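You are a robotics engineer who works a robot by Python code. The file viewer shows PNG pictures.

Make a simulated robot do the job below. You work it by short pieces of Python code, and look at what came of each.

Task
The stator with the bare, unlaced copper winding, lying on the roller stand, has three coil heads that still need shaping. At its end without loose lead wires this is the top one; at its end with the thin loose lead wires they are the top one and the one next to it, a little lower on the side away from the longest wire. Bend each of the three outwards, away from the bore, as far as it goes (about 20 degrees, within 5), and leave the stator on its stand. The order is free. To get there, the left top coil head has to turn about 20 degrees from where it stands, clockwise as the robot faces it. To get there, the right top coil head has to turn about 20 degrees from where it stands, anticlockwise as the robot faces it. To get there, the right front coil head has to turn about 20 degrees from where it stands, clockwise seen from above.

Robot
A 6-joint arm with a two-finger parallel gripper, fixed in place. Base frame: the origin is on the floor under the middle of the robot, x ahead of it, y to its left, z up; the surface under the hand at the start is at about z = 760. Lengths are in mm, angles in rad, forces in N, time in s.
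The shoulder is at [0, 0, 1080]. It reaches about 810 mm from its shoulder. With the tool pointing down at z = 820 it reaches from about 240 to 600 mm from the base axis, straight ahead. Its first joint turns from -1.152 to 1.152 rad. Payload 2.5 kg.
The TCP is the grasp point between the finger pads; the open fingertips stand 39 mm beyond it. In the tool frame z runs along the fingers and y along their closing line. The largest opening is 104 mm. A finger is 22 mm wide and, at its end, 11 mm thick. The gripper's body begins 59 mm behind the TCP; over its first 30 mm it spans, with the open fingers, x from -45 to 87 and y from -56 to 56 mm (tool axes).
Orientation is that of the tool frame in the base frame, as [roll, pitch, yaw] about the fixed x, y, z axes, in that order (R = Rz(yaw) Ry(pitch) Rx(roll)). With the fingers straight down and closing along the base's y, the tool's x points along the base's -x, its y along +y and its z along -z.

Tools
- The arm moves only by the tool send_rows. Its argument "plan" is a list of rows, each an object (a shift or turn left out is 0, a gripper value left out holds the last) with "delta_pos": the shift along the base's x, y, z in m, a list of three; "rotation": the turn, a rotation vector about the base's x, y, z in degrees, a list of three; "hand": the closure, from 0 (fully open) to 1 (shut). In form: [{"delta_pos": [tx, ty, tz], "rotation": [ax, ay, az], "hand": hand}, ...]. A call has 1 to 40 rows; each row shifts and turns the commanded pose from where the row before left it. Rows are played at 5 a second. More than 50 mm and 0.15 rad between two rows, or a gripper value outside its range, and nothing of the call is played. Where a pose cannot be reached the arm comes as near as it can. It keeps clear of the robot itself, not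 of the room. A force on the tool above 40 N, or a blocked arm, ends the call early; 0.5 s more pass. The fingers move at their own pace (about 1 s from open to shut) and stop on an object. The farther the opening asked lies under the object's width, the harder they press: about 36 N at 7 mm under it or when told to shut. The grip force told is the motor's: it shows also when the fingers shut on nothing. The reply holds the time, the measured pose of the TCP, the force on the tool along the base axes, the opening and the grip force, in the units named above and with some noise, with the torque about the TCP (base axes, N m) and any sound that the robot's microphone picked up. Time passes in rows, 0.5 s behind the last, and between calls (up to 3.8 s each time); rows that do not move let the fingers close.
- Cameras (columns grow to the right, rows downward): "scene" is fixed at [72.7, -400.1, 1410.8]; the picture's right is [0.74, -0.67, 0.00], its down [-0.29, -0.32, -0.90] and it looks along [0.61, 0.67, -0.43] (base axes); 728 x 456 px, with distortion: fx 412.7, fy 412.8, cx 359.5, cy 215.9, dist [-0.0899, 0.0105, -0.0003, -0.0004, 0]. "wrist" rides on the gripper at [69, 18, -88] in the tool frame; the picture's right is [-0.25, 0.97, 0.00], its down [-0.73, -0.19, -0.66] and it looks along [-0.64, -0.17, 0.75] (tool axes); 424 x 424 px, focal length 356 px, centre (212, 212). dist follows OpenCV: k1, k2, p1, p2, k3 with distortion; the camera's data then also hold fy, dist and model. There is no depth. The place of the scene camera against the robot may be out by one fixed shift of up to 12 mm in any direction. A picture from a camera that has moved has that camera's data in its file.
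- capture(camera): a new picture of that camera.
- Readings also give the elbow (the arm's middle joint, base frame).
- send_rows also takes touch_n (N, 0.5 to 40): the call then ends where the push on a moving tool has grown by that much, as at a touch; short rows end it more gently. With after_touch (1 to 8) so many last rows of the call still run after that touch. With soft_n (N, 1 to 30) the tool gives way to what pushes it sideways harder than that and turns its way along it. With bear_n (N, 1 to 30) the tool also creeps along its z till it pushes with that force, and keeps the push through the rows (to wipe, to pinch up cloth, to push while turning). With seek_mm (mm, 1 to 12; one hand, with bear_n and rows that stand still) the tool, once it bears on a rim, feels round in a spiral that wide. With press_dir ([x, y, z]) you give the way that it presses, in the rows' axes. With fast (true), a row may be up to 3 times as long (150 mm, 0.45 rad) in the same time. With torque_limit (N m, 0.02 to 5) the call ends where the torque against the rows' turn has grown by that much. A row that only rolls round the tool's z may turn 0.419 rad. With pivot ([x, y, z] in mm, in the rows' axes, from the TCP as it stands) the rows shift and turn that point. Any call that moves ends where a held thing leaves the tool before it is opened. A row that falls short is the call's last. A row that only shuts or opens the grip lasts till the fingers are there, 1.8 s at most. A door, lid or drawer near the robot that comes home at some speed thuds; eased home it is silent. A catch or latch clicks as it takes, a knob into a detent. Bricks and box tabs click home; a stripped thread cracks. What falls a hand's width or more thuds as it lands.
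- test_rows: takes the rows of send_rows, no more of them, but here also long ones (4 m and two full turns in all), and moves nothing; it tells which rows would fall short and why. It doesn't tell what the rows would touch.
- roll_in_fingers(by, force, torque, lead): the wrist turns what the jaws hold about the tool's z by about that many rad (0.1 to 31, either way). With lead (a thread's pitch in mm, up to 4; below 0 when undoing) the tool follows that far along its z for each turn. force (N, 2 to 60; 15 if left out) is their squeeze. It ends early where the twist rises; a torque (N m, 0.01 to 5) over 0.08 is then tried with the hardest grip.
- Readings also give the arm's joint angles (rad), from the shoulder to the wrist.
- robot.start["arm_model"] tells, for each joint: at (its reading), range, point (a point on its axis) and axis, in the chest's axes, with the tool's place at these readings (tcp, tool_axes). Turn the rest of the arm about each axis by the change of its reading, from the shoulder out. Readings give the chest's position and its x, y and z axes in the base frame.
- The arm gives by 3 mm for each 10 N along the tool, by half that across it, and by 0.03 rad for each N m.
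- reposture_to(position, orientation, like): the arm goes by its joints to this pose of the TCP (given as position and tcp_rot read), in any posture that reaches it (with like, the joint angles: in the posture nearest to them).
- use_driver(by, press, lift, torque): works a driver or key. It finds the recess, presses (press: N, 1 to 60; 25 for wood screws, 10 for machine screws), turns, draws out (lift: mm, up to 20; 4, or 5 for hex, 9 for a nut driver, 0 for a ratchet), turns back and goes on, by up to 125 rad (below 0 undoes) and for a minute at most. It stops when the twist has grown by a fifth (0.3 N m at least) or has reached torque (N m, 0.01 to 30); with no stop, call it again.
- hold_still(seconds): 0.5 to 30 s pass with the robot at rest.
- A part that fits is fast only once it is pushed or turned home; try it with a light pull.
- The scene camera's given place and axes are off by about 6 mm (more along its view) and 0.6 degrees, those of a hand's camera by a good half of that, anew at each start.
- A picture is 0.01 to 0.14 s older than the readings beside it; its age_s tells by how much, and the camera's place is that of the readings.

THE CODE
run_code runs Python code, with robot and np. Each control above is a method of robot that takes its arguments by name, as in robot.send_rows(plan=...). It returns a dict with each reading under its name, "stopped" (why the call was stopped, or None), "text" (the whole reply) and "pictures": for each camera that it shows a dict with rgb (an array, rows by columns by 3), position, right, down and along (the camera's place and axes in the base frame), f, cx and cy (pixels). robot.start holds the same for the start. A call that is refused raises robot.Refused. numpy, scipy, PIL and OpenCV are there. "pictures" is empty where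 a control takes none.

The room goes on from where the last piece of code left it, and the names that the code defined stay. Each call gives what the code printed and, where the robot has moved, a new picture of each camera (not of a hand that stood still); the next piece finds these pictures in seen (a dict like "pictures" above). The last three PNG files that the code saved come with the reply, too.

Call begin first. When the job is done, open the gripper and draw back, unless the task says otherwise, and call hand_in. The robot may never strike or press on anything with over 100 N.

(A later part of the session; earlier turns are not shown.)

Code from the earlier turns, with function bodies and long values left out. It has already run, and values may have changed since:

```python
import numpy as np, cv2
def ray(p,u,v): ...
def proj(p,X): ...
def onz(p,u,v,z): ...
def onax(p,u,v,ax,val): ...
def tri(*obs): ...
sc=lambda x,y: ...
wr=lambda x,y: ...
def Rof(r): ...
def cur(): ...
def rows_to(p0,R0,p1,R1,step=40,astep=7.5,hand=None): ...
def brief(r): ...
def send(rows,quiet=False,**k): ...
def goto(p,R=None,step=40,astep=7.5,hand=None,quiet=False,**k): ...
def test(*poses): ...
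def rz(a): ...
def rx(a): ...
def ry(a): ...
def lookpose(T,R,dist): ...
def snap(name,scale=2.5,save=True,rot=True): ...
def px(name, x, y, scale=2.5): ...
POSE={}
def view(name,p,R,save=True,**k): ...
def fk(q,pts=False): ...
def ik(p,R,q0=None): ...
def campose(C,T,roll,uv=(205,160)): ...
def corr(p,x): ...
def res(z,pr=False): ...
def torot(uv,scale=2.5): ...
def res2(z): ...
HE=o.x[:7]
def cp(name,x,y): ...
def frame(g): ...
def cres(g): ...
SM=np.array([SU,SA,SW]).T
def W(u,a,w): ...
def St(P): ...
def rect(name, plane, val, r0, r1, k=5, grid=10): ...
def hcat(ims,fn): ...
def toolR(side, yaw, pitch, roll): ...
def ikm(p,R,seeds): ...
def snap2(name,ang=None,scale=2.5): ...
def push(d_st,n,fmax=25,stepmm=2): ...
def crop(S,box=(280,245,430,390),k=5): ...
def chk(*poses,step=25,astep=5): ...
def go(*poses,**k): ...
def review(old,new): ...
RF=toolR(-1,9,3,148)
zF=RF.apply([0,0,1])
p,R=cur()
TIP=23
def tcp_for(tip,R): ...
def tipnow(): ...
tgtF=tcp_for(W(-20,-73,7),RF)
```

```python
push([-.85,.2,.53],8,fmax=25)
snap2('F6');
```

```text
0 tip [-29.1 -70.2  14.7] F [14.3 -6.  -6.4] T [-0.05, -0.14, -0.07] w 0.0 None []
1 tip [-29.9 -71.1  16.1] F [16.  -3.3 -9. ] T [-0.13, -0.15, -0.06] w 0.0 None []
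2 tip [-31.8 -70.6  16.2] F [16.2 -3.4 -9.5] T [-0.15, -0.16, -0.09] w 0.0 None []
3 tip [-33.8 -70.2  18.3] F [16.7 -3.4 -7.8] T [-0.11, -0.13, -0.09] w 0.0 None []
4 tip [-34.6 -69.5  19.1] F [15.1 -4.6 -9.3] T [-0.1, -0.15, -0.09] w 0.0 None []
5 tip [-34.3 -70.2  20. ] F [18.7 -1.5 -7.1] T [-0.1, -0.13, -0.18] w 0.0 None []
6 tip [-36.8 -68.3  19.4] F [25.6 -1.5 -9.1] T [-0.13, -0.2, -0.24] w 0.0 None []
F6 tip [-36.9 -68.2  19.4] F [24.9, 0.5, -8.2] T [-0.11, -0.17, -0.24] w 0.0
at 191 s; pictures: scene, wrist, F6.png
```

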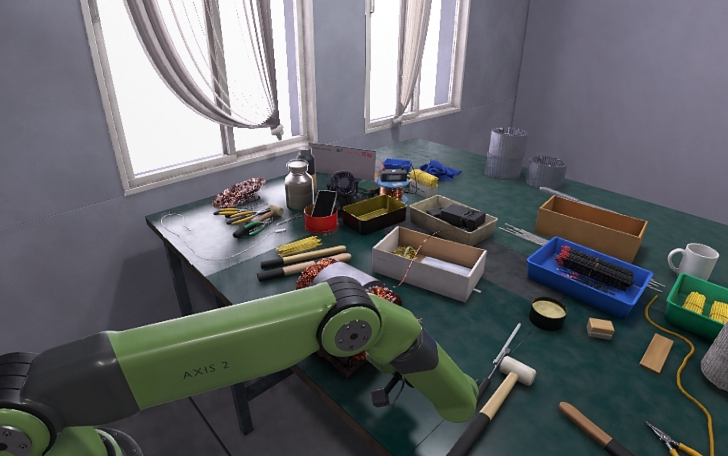

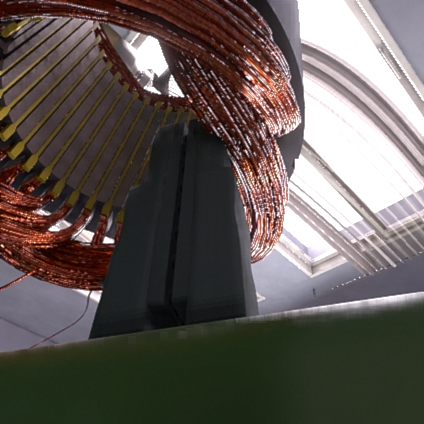

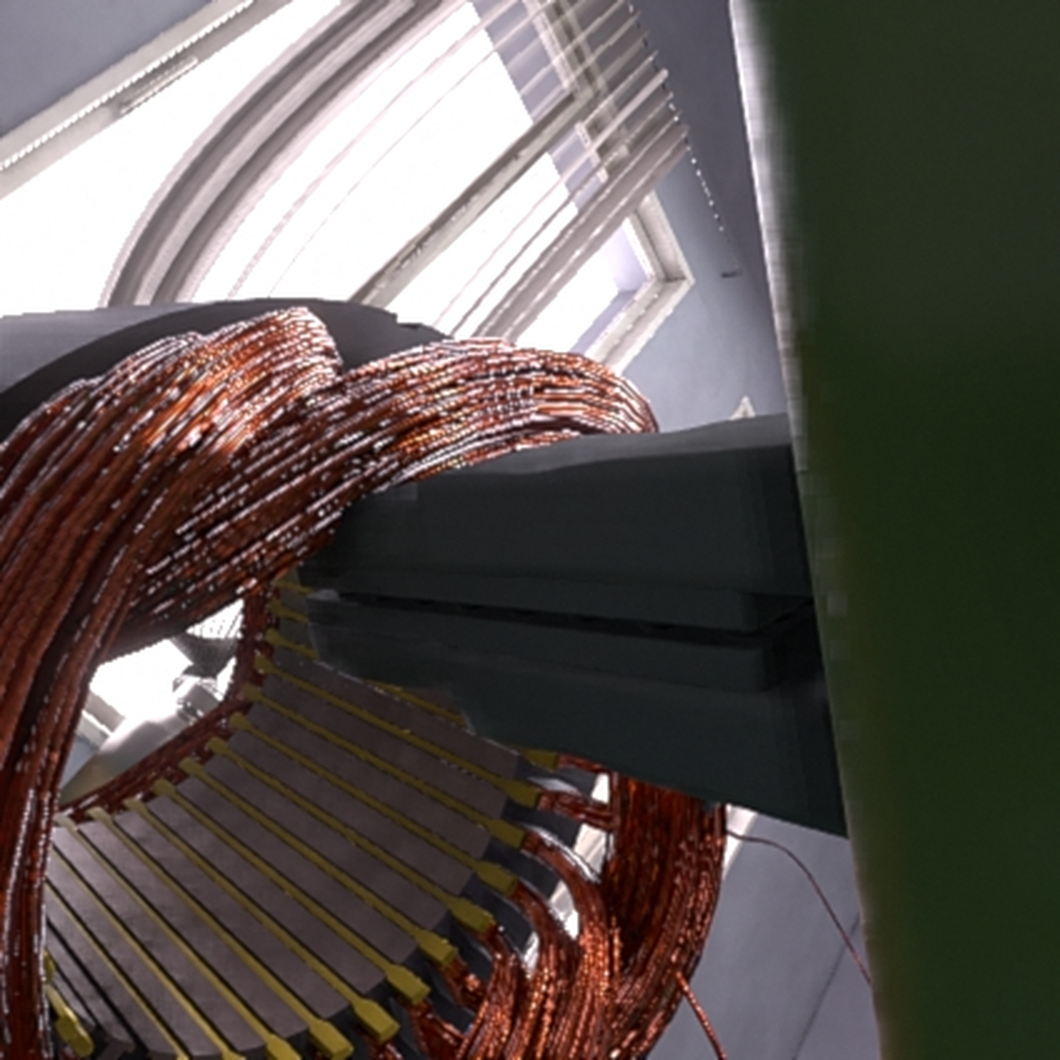

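```python
push([-.8,.2,.6],1,fmax=25,stepmm=1.2)
send([{'delta_pos':(SM@np.array([3,-.6,-1.9])/1000).tolist()}]*7)
go((tgtF-zF*55,RF),(tgtF-zF*70+[0,0,10],toolR(-1,14,15,155)),POSE['r3'],quiet=True,step=15)
send([{'hand':0.0}],quiet=True)
review('r3','r3d')
hcat([rect('r3b','a',-85,(-90,90),(-90,90),4),rect('r3d','a',-85,(-90,90),(-90,90),4)],'b.png')
review('r2','r2d')
hcat([rect('r2','a',-85,(-90,90),(-90,90),4),rect('r2d','a',-85,(-90,90),(-90,90),4)],'c.png')
```

```text
0 tip [-38.4 -67.4  20.5] F [ 24.   -2.1 -12.3] T [-0.1, -0.23, -0.19] w 0.0 None []
t 193.9 pos [498.7, 10.6, 875.7] rot [1.666, 1.011, -3.137] F [-0.4, -0.1, 0.7] T [-0.01, 0.01, -0.01] w 0.0 ff 34.4 stop None
r3d [ 0.7 -0.4 -1.3] 0.0062767091677566455
r2d [0.6 0.  1.4] 0.004063978670657288
at 203 s; pictures: scene, wrist, b.png, c.png
```

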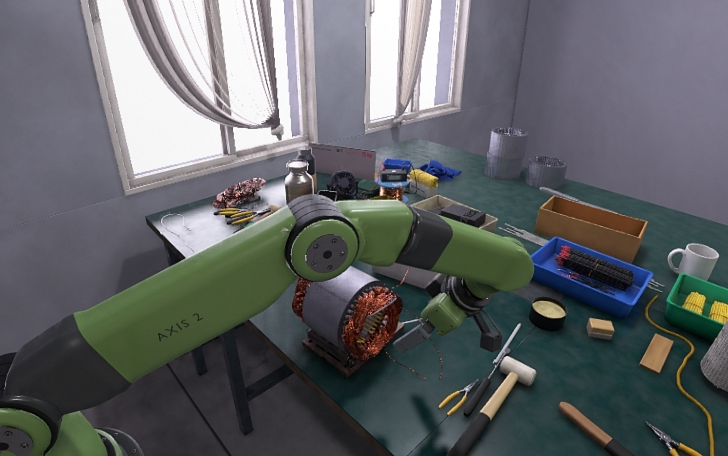

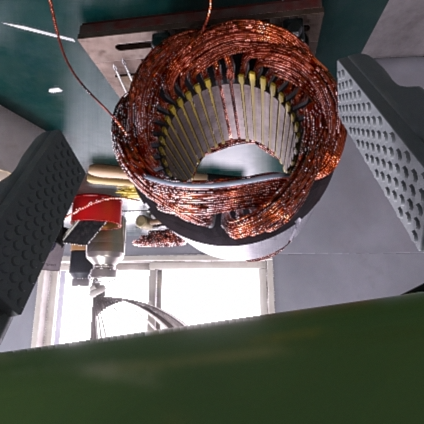

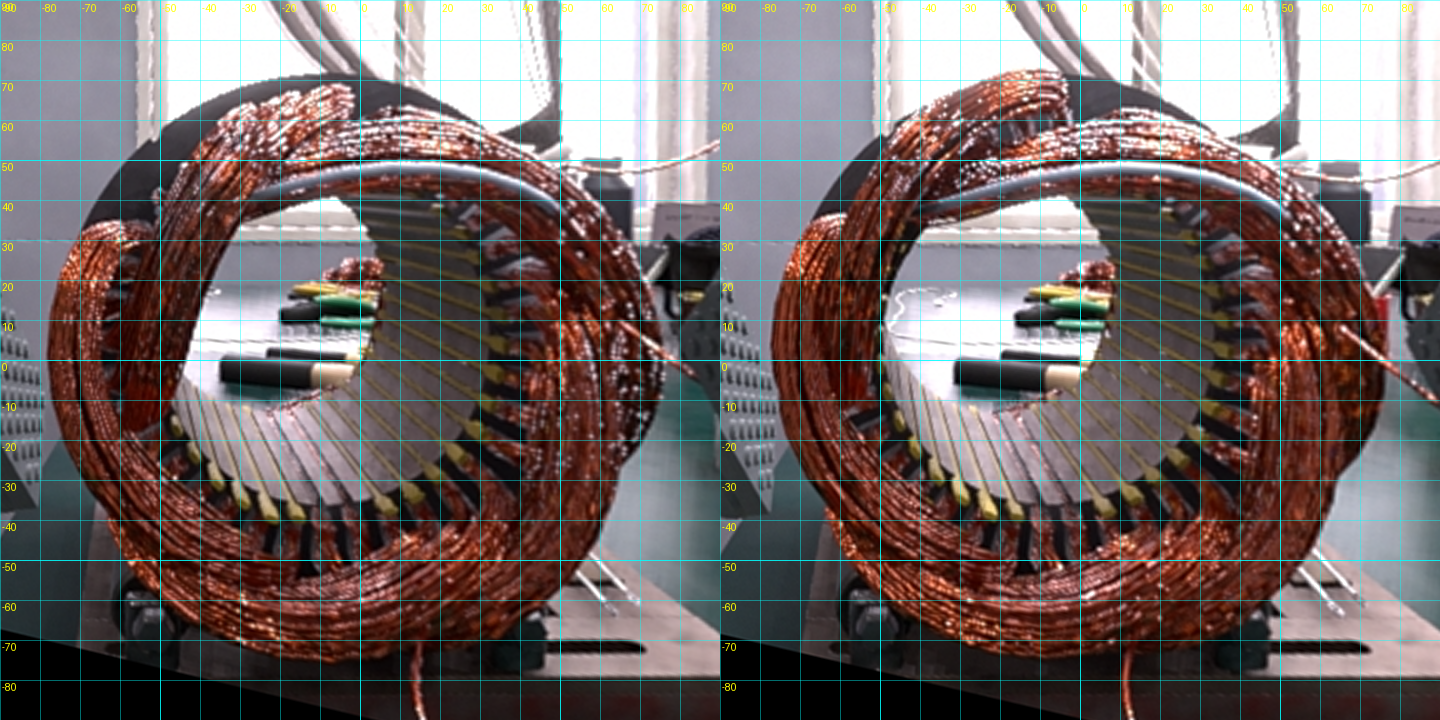

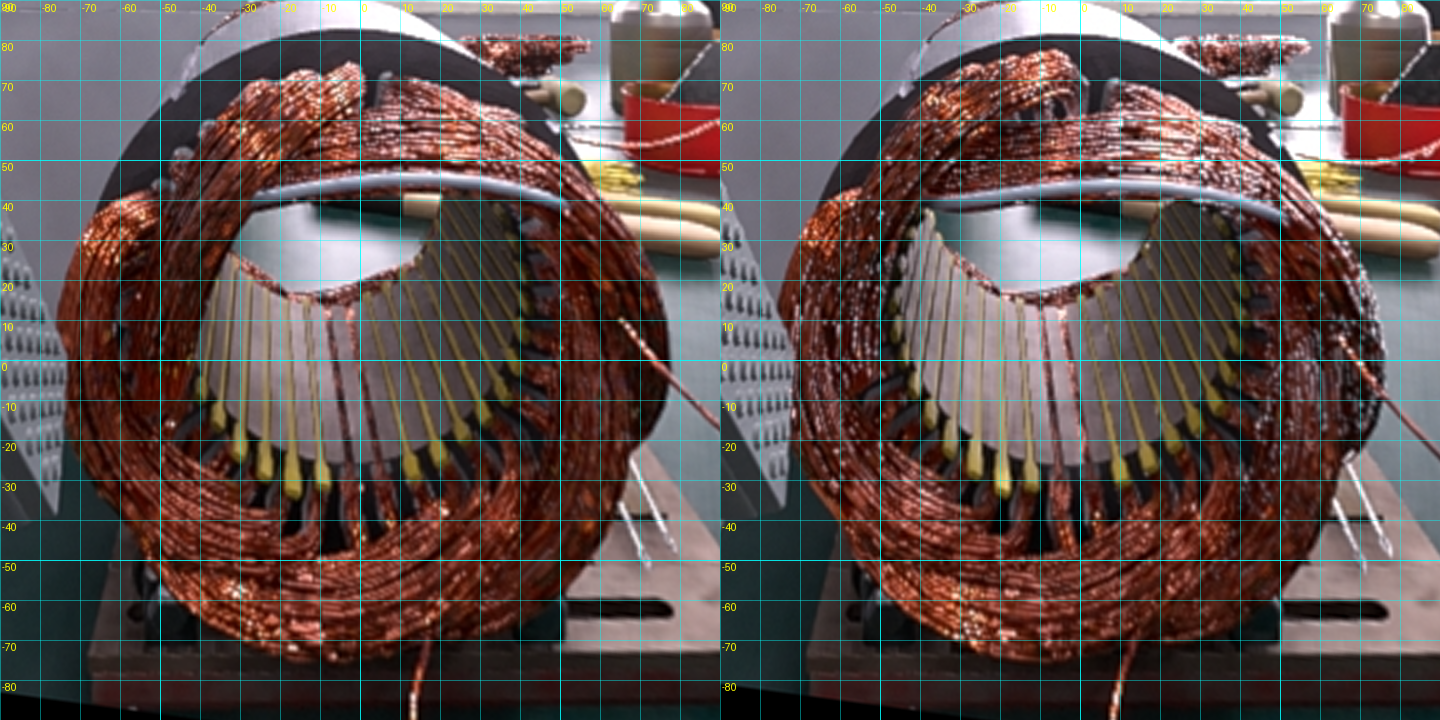

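```python
RT=toolR(-1,12,3,80);zT=RT.apply([0,0,1])
tgtT=tcp_for(W(10,-75,19),RT)
send([{'hand':1.0}],quiet=True)
way=[([505,-70,925],toolR(-1,20,30,160)),(tgtT-zT*75+[-5,0,15],toolR(-1,22,12,115)),(tgtT-zT*55,RT)]
go(*way,quiet=True)
go((tgtT-zT*52,RT))
goto(tgtT,RT,step=5,touch_n=4)
snap2('T0')
push([.2,.1,1],10,fmax=10)
snap2('T1');
```

```text
t 211.3 pos [525.0, -40.8, 885.4] rot [1.62, -0.182, 3.007] F [-1.3, 0.5, 0.0] T [-0.02, -0.02, 0.0] w 0.0 ff 34.8 stop None
t 213.9 pos [528.7, 9.7, 887.0] rot [1.624, -0.172, 2.998] F [1.1, 0.4, 0.2] T [0.0, 0.02, -0.02] w 0.0 ff 35.5 stop None
T0 tip [  8.5 -76.3  21.8] F [0.2, -0.4, 0.2] T [0.0, -0.01, 0.03] w 0.0
0 tip [  7.9 -75.8  23.2] F [ 0.5 -0.2  0.4] T [0.04, 0.0, -0.02] w 0.0 None []
1 tip [ 10.1 -76.2  24.6] F [ 0.4 -0.  -0.9] T [-0.02, 0.0, 0.03] w 0.0 None []
2 tip [ 10.6 -75.   27.2] F [-0.6  0.3  1. ] T [-0.01, 0.01, 0.0] w 0.0 None []
3 tip [ 10.6 -74.9  27.3] F [-0.3 -0.2  0.1] T [0.01, 0.01, 0.0] w 0.0 None []
4 tip [ 10.4 -73.8  28.3] F [ 0.9  0.2 -0.6] T [0.04, -0.01, -0.02] w 0.0 None []
5 tip [ 10.7 -73.3  29. ] F [ 0.6  0.5 -6.2] T [-0.05, -0.05, -0.01] w 0.0 None []
6 tip [ 10.6 -73.4  29.5] F [ -2.8   1.8 -10.1] T [-0.11, -0.08, 0.02] w 0.0 None []
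T1 tip [ 11.5 -74.2  29.9] F [-2.8, 1.1, -10.5] T [-0.11, -0.1, 0.02] w 0.0
at 223 s; pictures: scene, wrist, T0.png, T1.png
```

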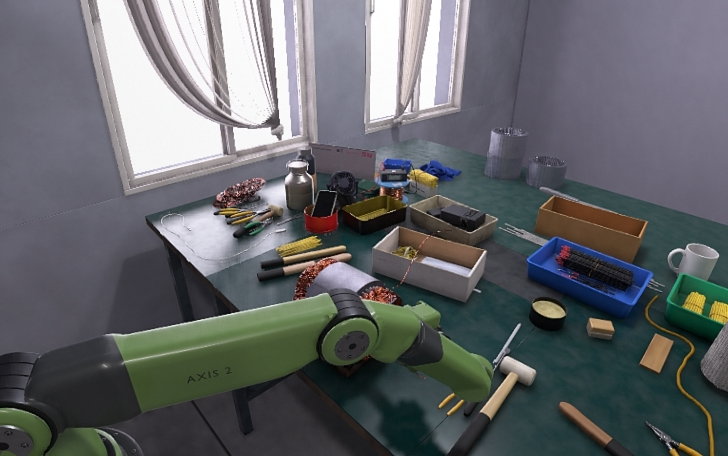

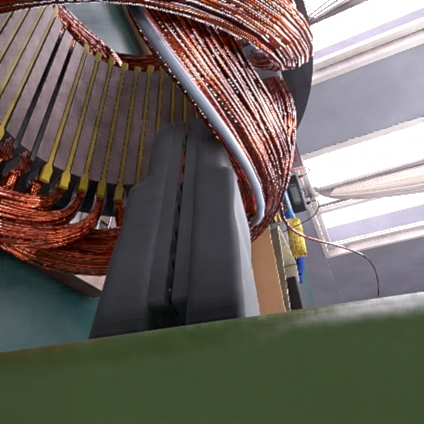

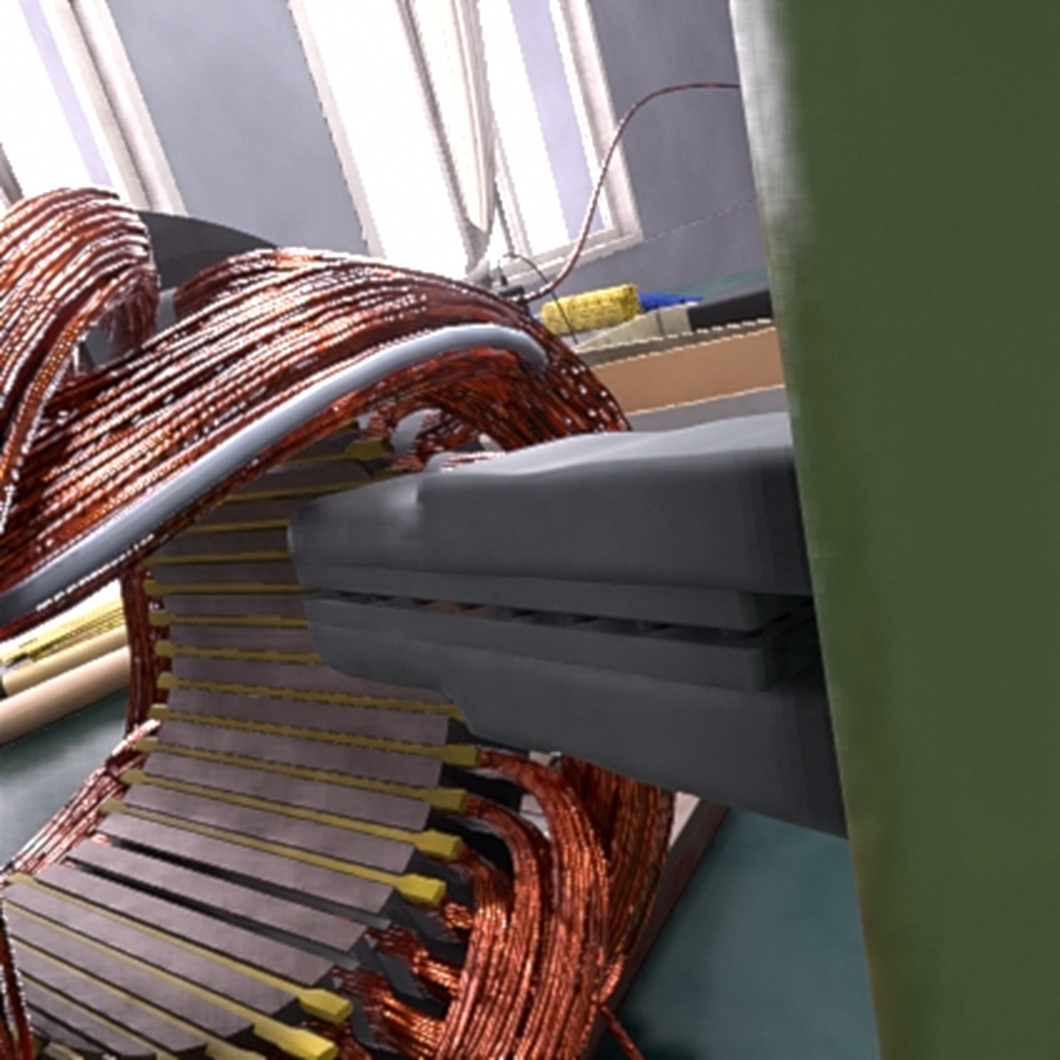

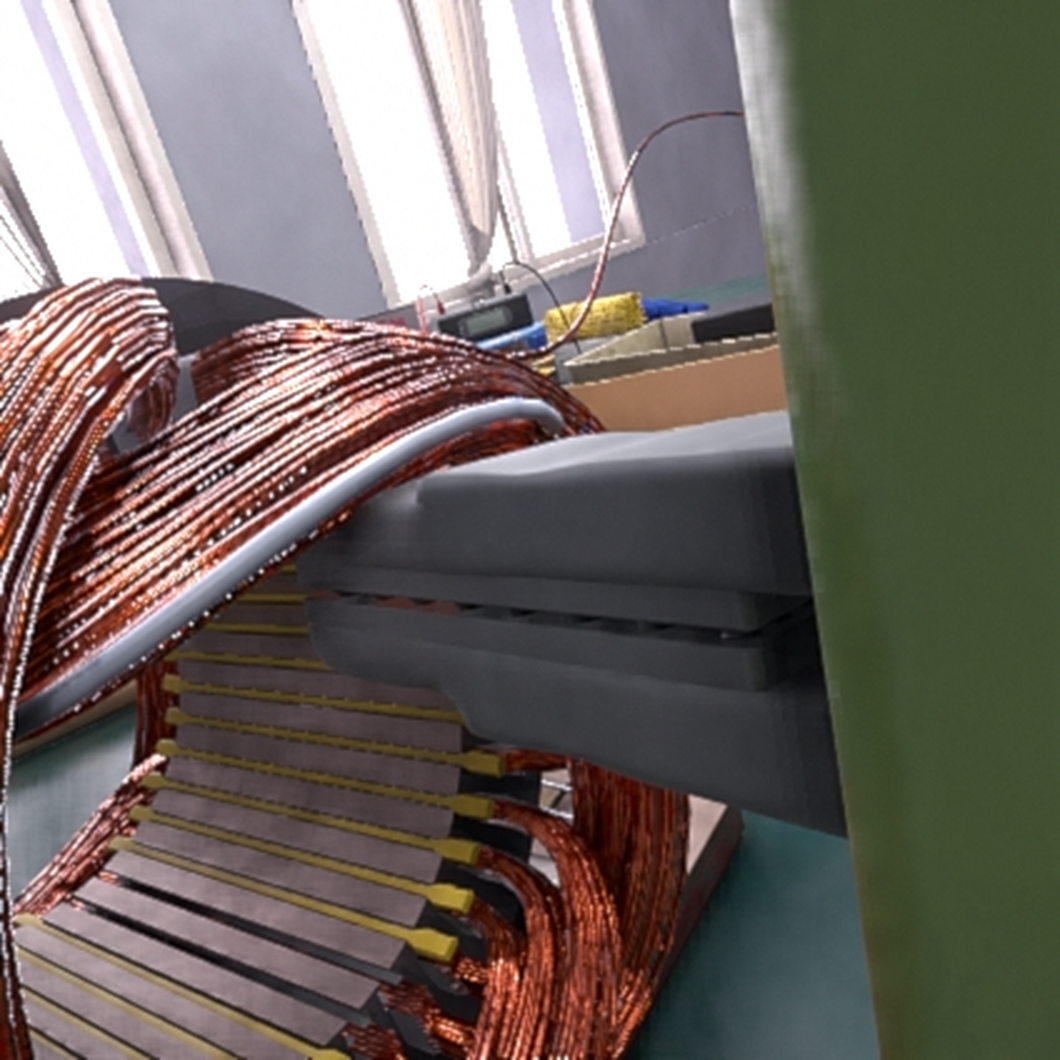

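```python
push([.2,.22,1],11,fmax=26)
snap2('T2');
```

```text
0 tip [ 11.7 -74.1  31.4] F [ -4.   -0.3 -15.8] T [-0.14, -0.15, 0.05] w 0.0 None []
1 tip [ 11.8 -73.3  35.5] F [  0.3  -2.9 -17.1] T [-0.12, -0.08, 0.11] w 0.0 None []
2 tip [ 12.  -73.1  35.4] F [ -1.4  -2.7 -17.4] T [-0.08, -0.14, 0.08] w 0.0 None []
3 tip [ 13.5 -73.7  37.7] F [ -5.   -3.  -15.9] T [-0.13, -0.11, 0.02] w 0.0 None []
4 tip [ 13.1 -72.7  39.2] F [ -4.8  -3.2 -16. ] T [-0.07, -0.15, 0.04] w 0.0 None []
5 tip [ 13.8 -72.7  42.6] F [ -4.2  -1.1 -17.8] T [-0.14, -0.13, 0.06] w 0.0 None []
6 tip [ 13.9 -72.6  42.8] F [ -4.5  -2.3 -22.8] T [-0.23, -0.04, 0.04] w 0.0 None []
7 tip [ 13.9 -72.6  42.8] F [ -3.8  -3.6 -24.3] T [-0.28, -0.01, 0.06] w 0.0 None []
8 tip [ 13.5 -72.4  42.6] F [ -3.   -2.1 -27.9] T [-0.34, 0.04, -0.01] w 0.0 None []
T2 tip [ 13.5 -72.3  42.7] F [-2.8, -4.1, -29.0] T [-0.35, 0.03, 0.02] w 0.0
at 233 s; pictures: scene, wrist, T2.png
```

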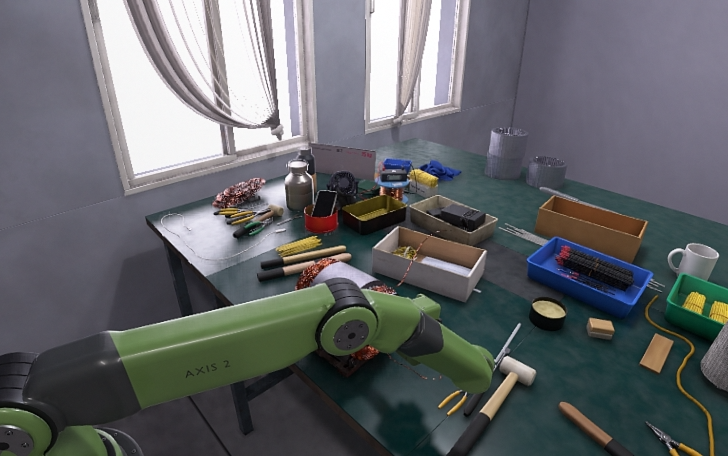

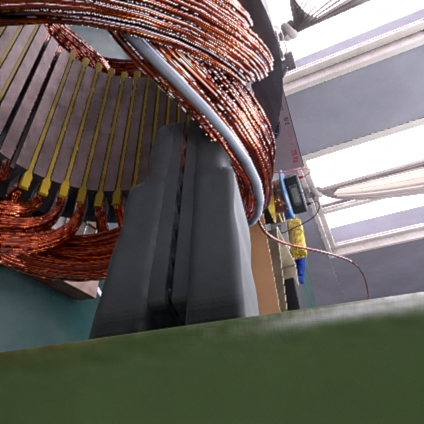

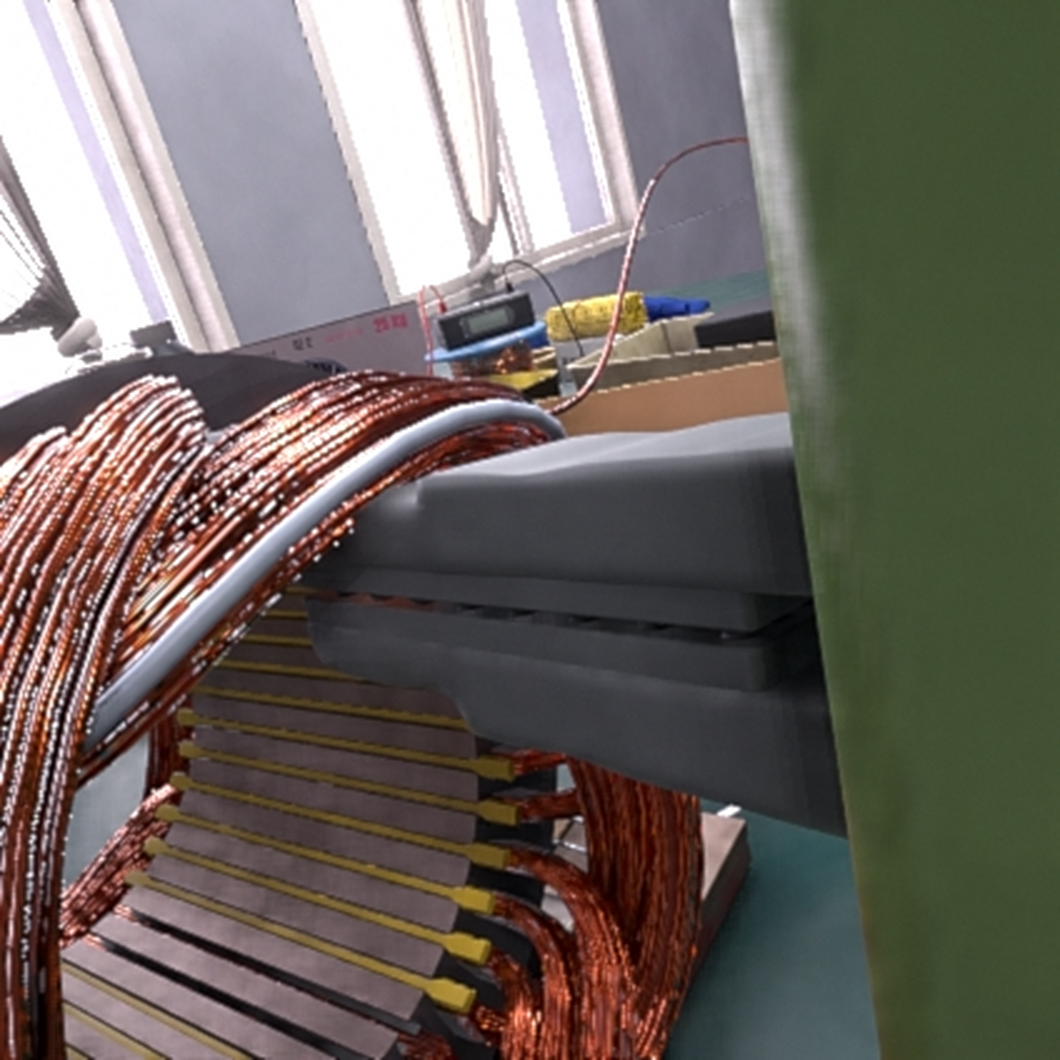

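```python
send([{'delta_pos':(SM@np.array([-.6,-.5,-3])/1000).tolist()}]*7)
go(way[2],way[1],way[0],POSE['r2'],quiet=True,step=15)
send([{'hand':0.0}],quiet=True)
review('r2','r2e');review('r3','r3e');review('r4','r4e')
hcat([rect('r3b','a',-85,(-90,90),(-90,90),4),rect('r3e','a',-85,(-90,90),(-90,90),4)],'a.png')
hcat([rect('r2','a',-85,(-90,90),(-90,90),4),rect('r2e','a',-85,(-90,90),(-90,90),4)],'b.png')
review('r5','r5e');review('r1','r1e');review('r5','r5e');review('t1','t1e')
hcat([rect('t1','w',50,(-30,-110),(-90,90),5),rect('t1e','w',50,(-30,-110),(-90,90),5)],'c.png')
```

```text
t 234.7 pos [530.9, 11.1, 897.8] rot [1.624, -0.17, 2.998] F [0.6, 0.1, 0.6] T [-0.02, 0.01, -0.04] w 0.0 ff 35.2 stop None
r2e [-0.6 -0.2  0.3] 0.0036055508594386126
r3e [0.3 0.1 0.7] 0.005099019309305129
r4e [0.1 0.9 0.7] 0.002409317253241557
r5e [-1.8 -0.2 -0.5] 0.00752042315431071
r1e [-0.6  1.7  1.5] 0.00631264365850803
r5e [ 0.1  0.6 -0.5] 0.00565331700558888
t1e [ 2.3 -0.1 -0.9] 0.007280108767501583
at 262 s; pictures: scene, wrist, a.png, b.png, c.png
```

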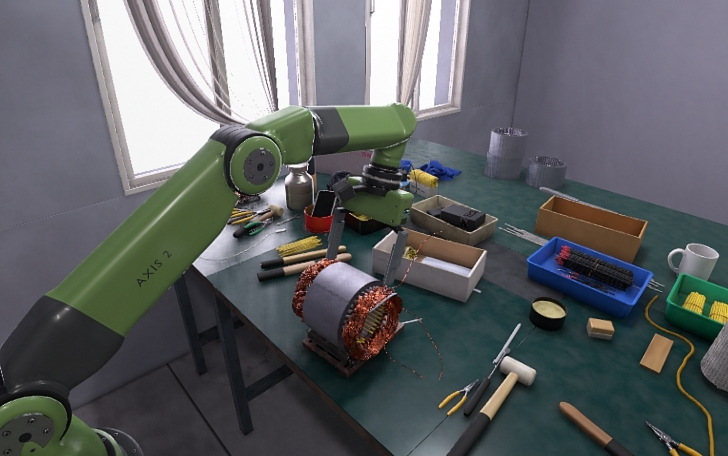

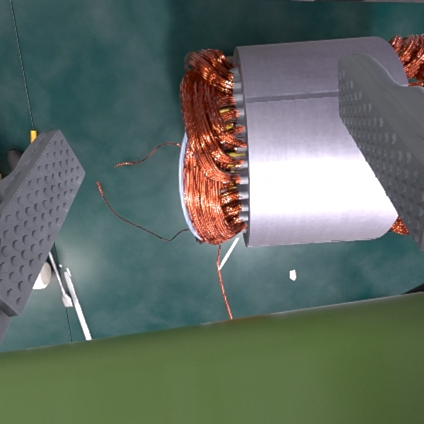

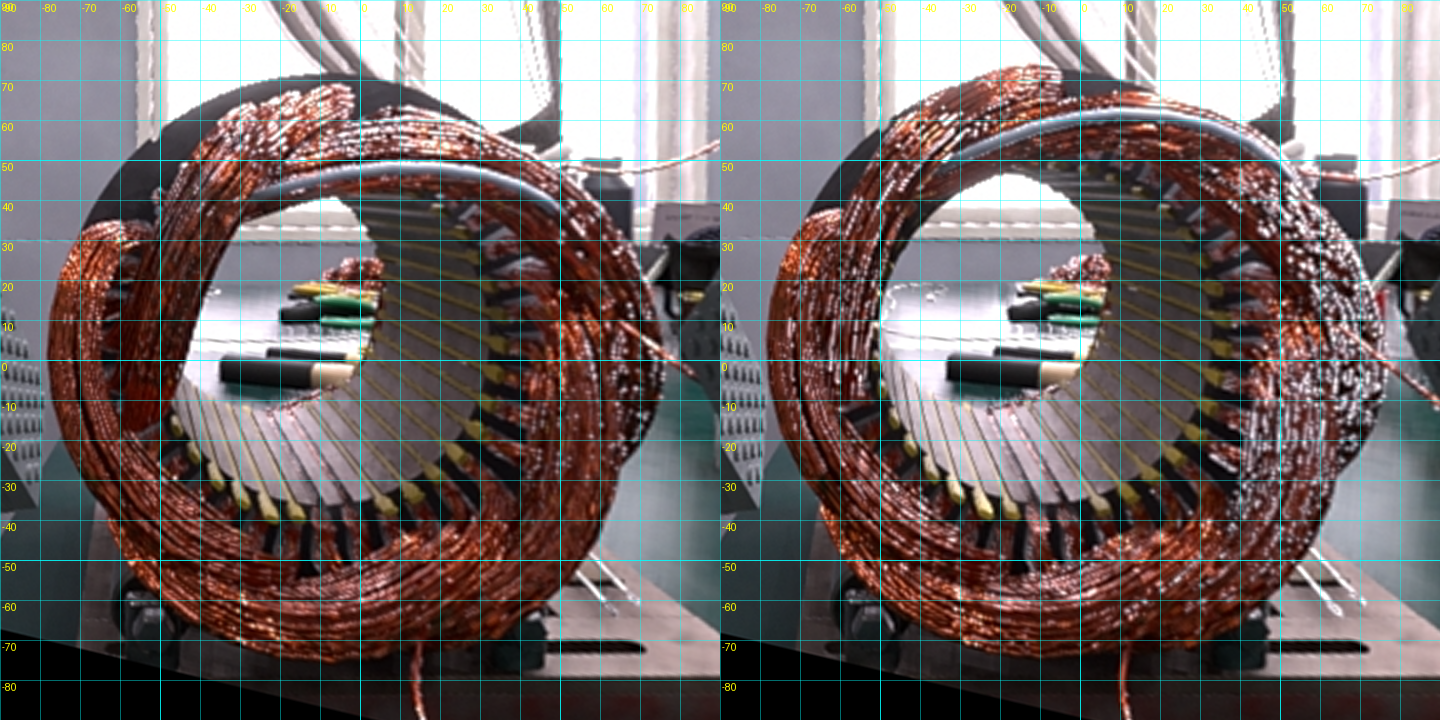

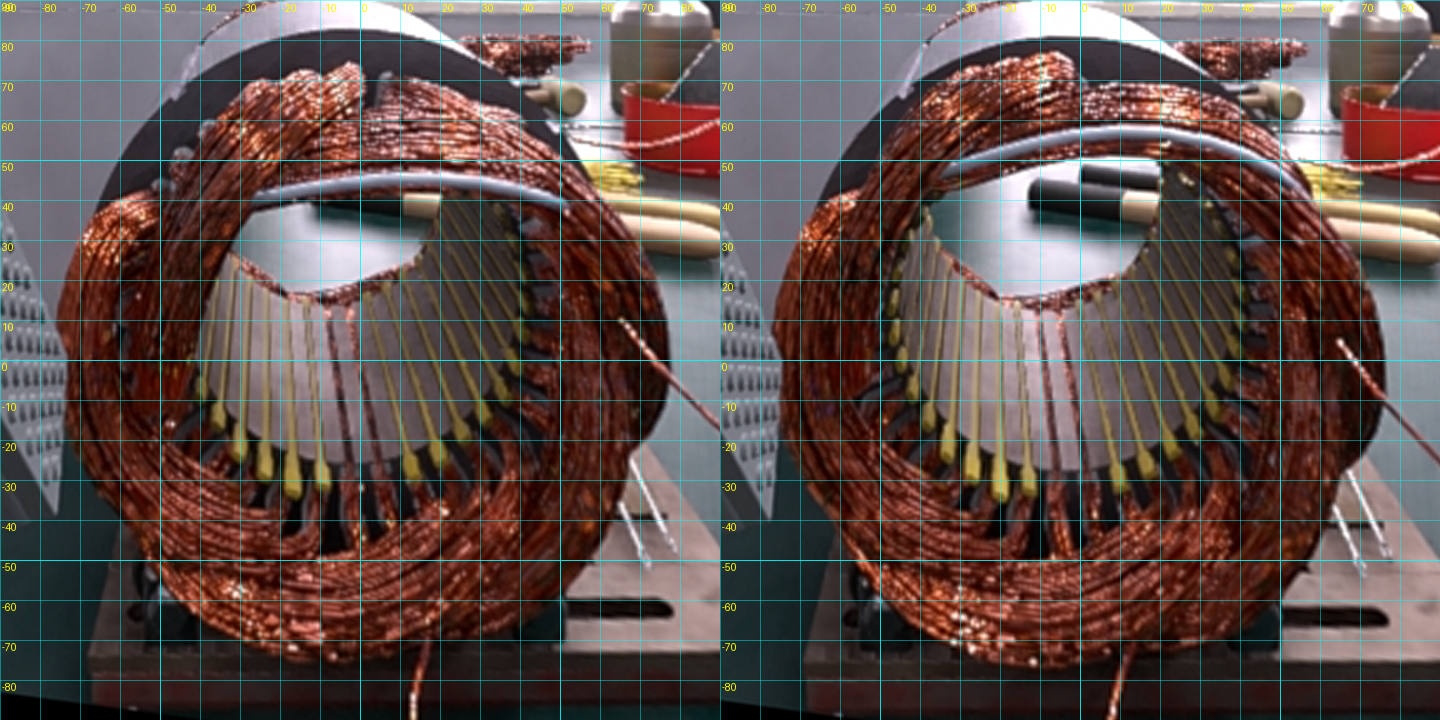

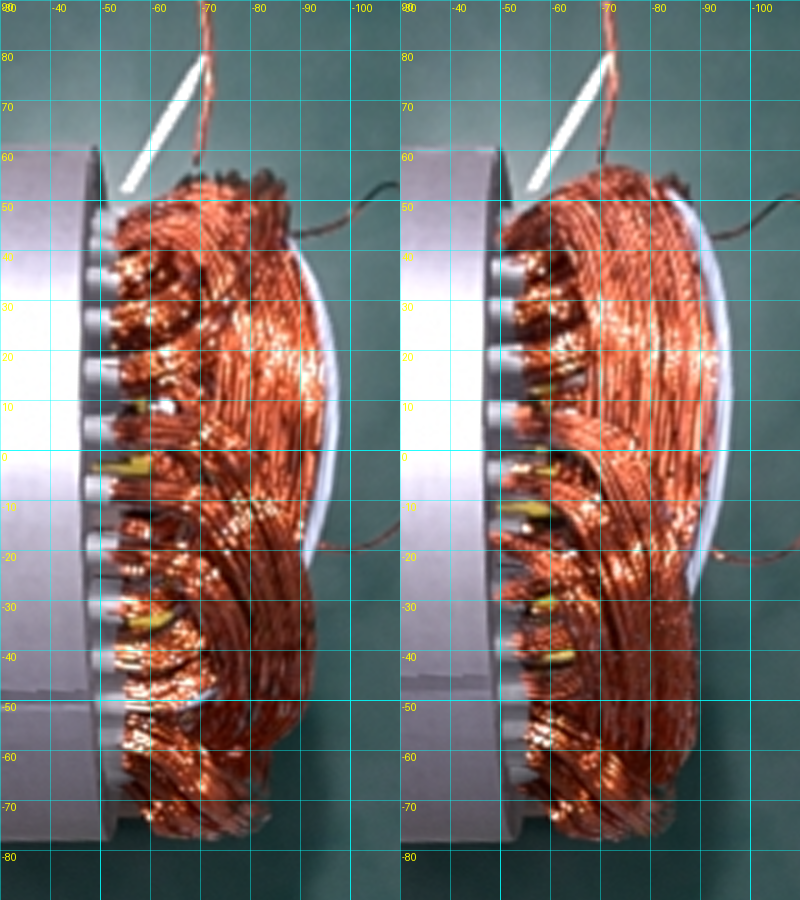

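```python
go(POSE['r5'],POSE['r2'],quiet=True,step=35,astep=7)
send([{'hand':1.0}],quiet=True)
RT=toolR(-1,11,1,84);zT=RT.apply([0,0,1])
tgtT=tcp_for(W(3,-80,32),RT)
way=[([505,-70,925],toolR(-1,20,30,160)),(tgtT-zT*70+[-5,0,10],toolR(-1,22,12,115)),(tgtT-zT*40,RT)]
go(*way,quiet=True)
go((tgtT-zT*38,RT))
goto(tgtT,RT,step=5,touch_n=4)
push([.12,.15,1],11,fmax=26)
snap2('T3');
```

```text
t 274.4 pos [522.5, -32.6, 897.8] rot [1.594, -0.105, 3.027] F [-0.1, -0.1, 0.1] T [-0.02, -0.02, 0.02] w 0.0 ff 35.4 stop None
t 276.5 pos [522.3, 5.1, 894.7] rot [1.586, -0.103, 3.026] F [-1.5, 0.5, -0.4] T [-0.02, -0.01, 0.01] w 0.0 ff 35.7 stop None
0 tip [  2.4 -79.7  32.3] F [ 0.2 -0.6  0.1] T [-0.01, 0.01, 0.03] w 0.0 None []
1 tip [  0.9 -79.1  35. ] F [0.  0.2 0.2] T [0.0, -0.02, 0.01] w 0.0 None []
2 tip [  2.3 -80.6  35.3] F [-0.2  0.4  0.1] T [0.0, 0.02, 0.0] w 0.0 None []
3 tip [  1.4 -78.4  39.2] F [0.3 0.1 0.2] T [-0.02, -0.01, 0.0] w 0.0 None []
4 tip [  2.8 -79.1  38.5] F [-0.8 -1.2 -4.3] T [-0.04, -0.02, 0.01] w 0.0 None []
5 tip [  1.5 -78.8  41.5] F [ 0.4 -1.4 -7. ] T [-0.11, -0.02, 0.0] w 0.0 None []
6 tip [  3.1 -77.4  42.1] F [  0.    0.2 -16.7] T [-0.31, -0.11, 0.03] w 0.0 None []
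7 tip [  2.1 -79.   41.8] F [ -1.4  -1.9 -18.3] T [-0.28, -0.14, 0.06] w 0.0 None []
8 tip [  2.5 -78.3  44.6] F [ -1.9  -2.9 -19.7] T [-0.34, -0.13, 0.1] w 0.0 None []
9 tip [  2.1 -77.2  44.7] F [ -0.4  -2.5 -21.6] T [-0.37, -0.16, 0.03] w 0.0 None []
10 tip [  4.3 -77.8  46. ] F [  0.4  -2.2 -24.6] T [-0.43, -0.09, -0.01] w 0.0 None []
T3 tip [  4.3 -77.8  46. ] F [0.4, -2.8, -24.3] T [-0.47, -0.11, 0.01] w 0.0
at 289 s; pictures: scene, wrist, T3.png
```

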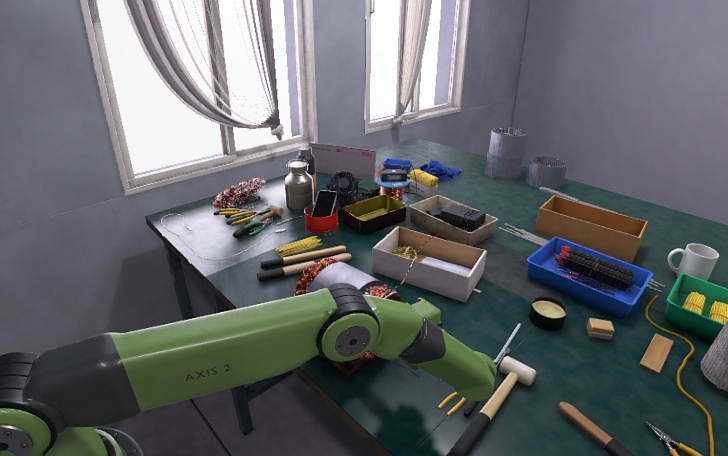

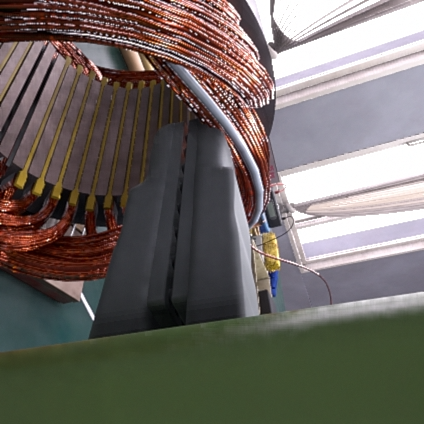

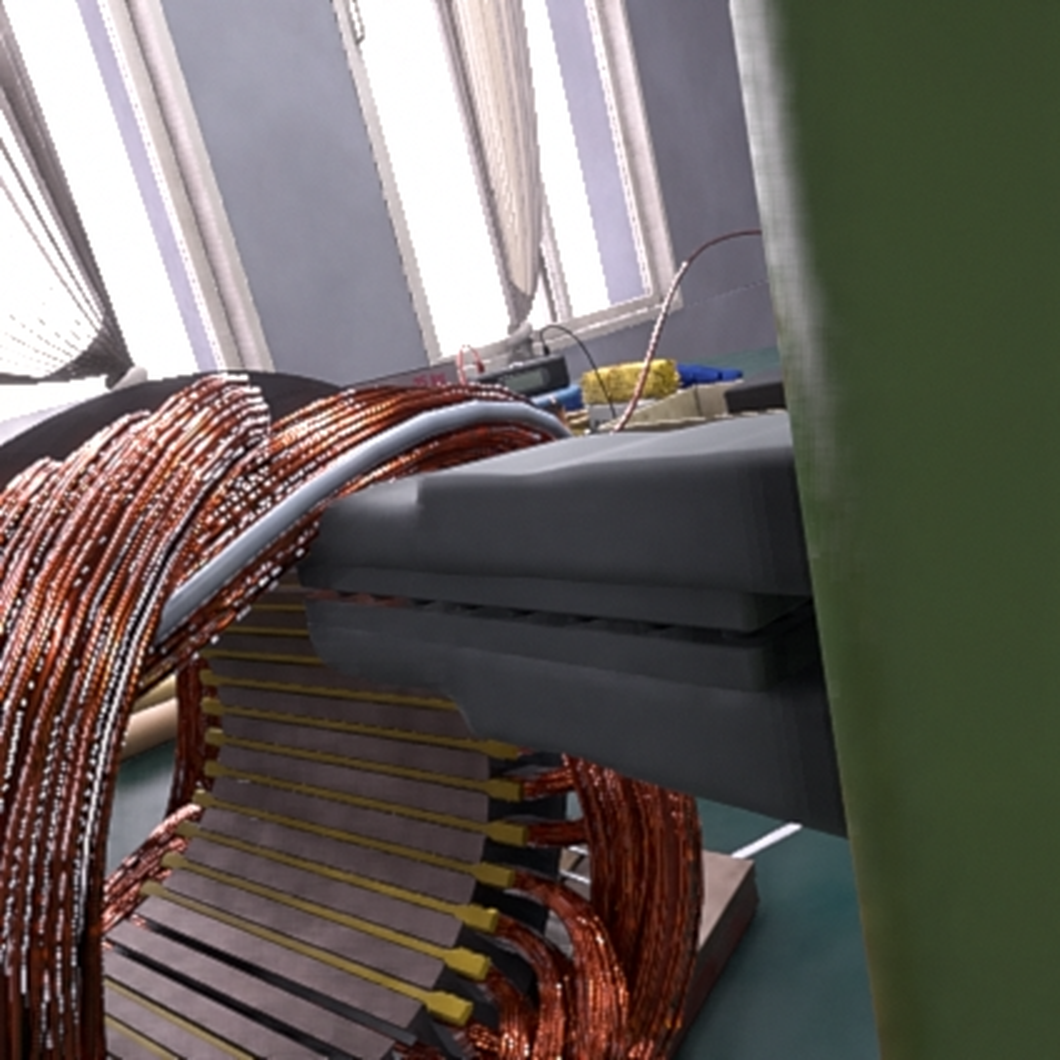

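```python
push([.12,.15,1],3,fmax=28,stepmm=1.5)
snap2('T4')
send([{'delta_pos':(SM@np.array([-.4,-.5,-3])/1000).tolist()}]*7)
go(way[2],way[1],way[0],POSE['r2'],quiet=True,step=15)
send([{'hand':0.0}],quiet=True)
review('r2','r2f');review('r3','r3f')
hcat([rect('r3e','a',-85,(-90,90),(-90,90),4),rect('r3f','a',-85,(-90,90),(-90,90),4)],'a.png')
hcat([rect('r2e','a',-85,(-90,90),(-90,90),4),rect('r2f','a',-85,(-90,90),(-90,90),4)],'b.png')
```

```text
0 tip [  4.4 -77.7  46.3] F [  1.6  -2.6 -29.4] T [-0.48, -0.1, -0.02] w 0.0 None []
T4 tip [  4.4 -77.7  46.3] F [2.0, -1.8, -28.9] T [-0.48, -0.09, -0.04] w 0.0
t 292.6 pos [522.4, 5.5, 897.3] rot [1.584, -0.103, 3.028] F [0.2, -0.3, 0.6] T [0.0, -0.02, 0.0] w 0.0 ff 35.1 stop None
r2f [0.5 0.4 0.8] 0.004123105463927074
r3f [-1.3 -0.7  0.4] 0.002236067902964062
at 304 s; pictures: scene, wrist, T4.png, a.png, b.png
```

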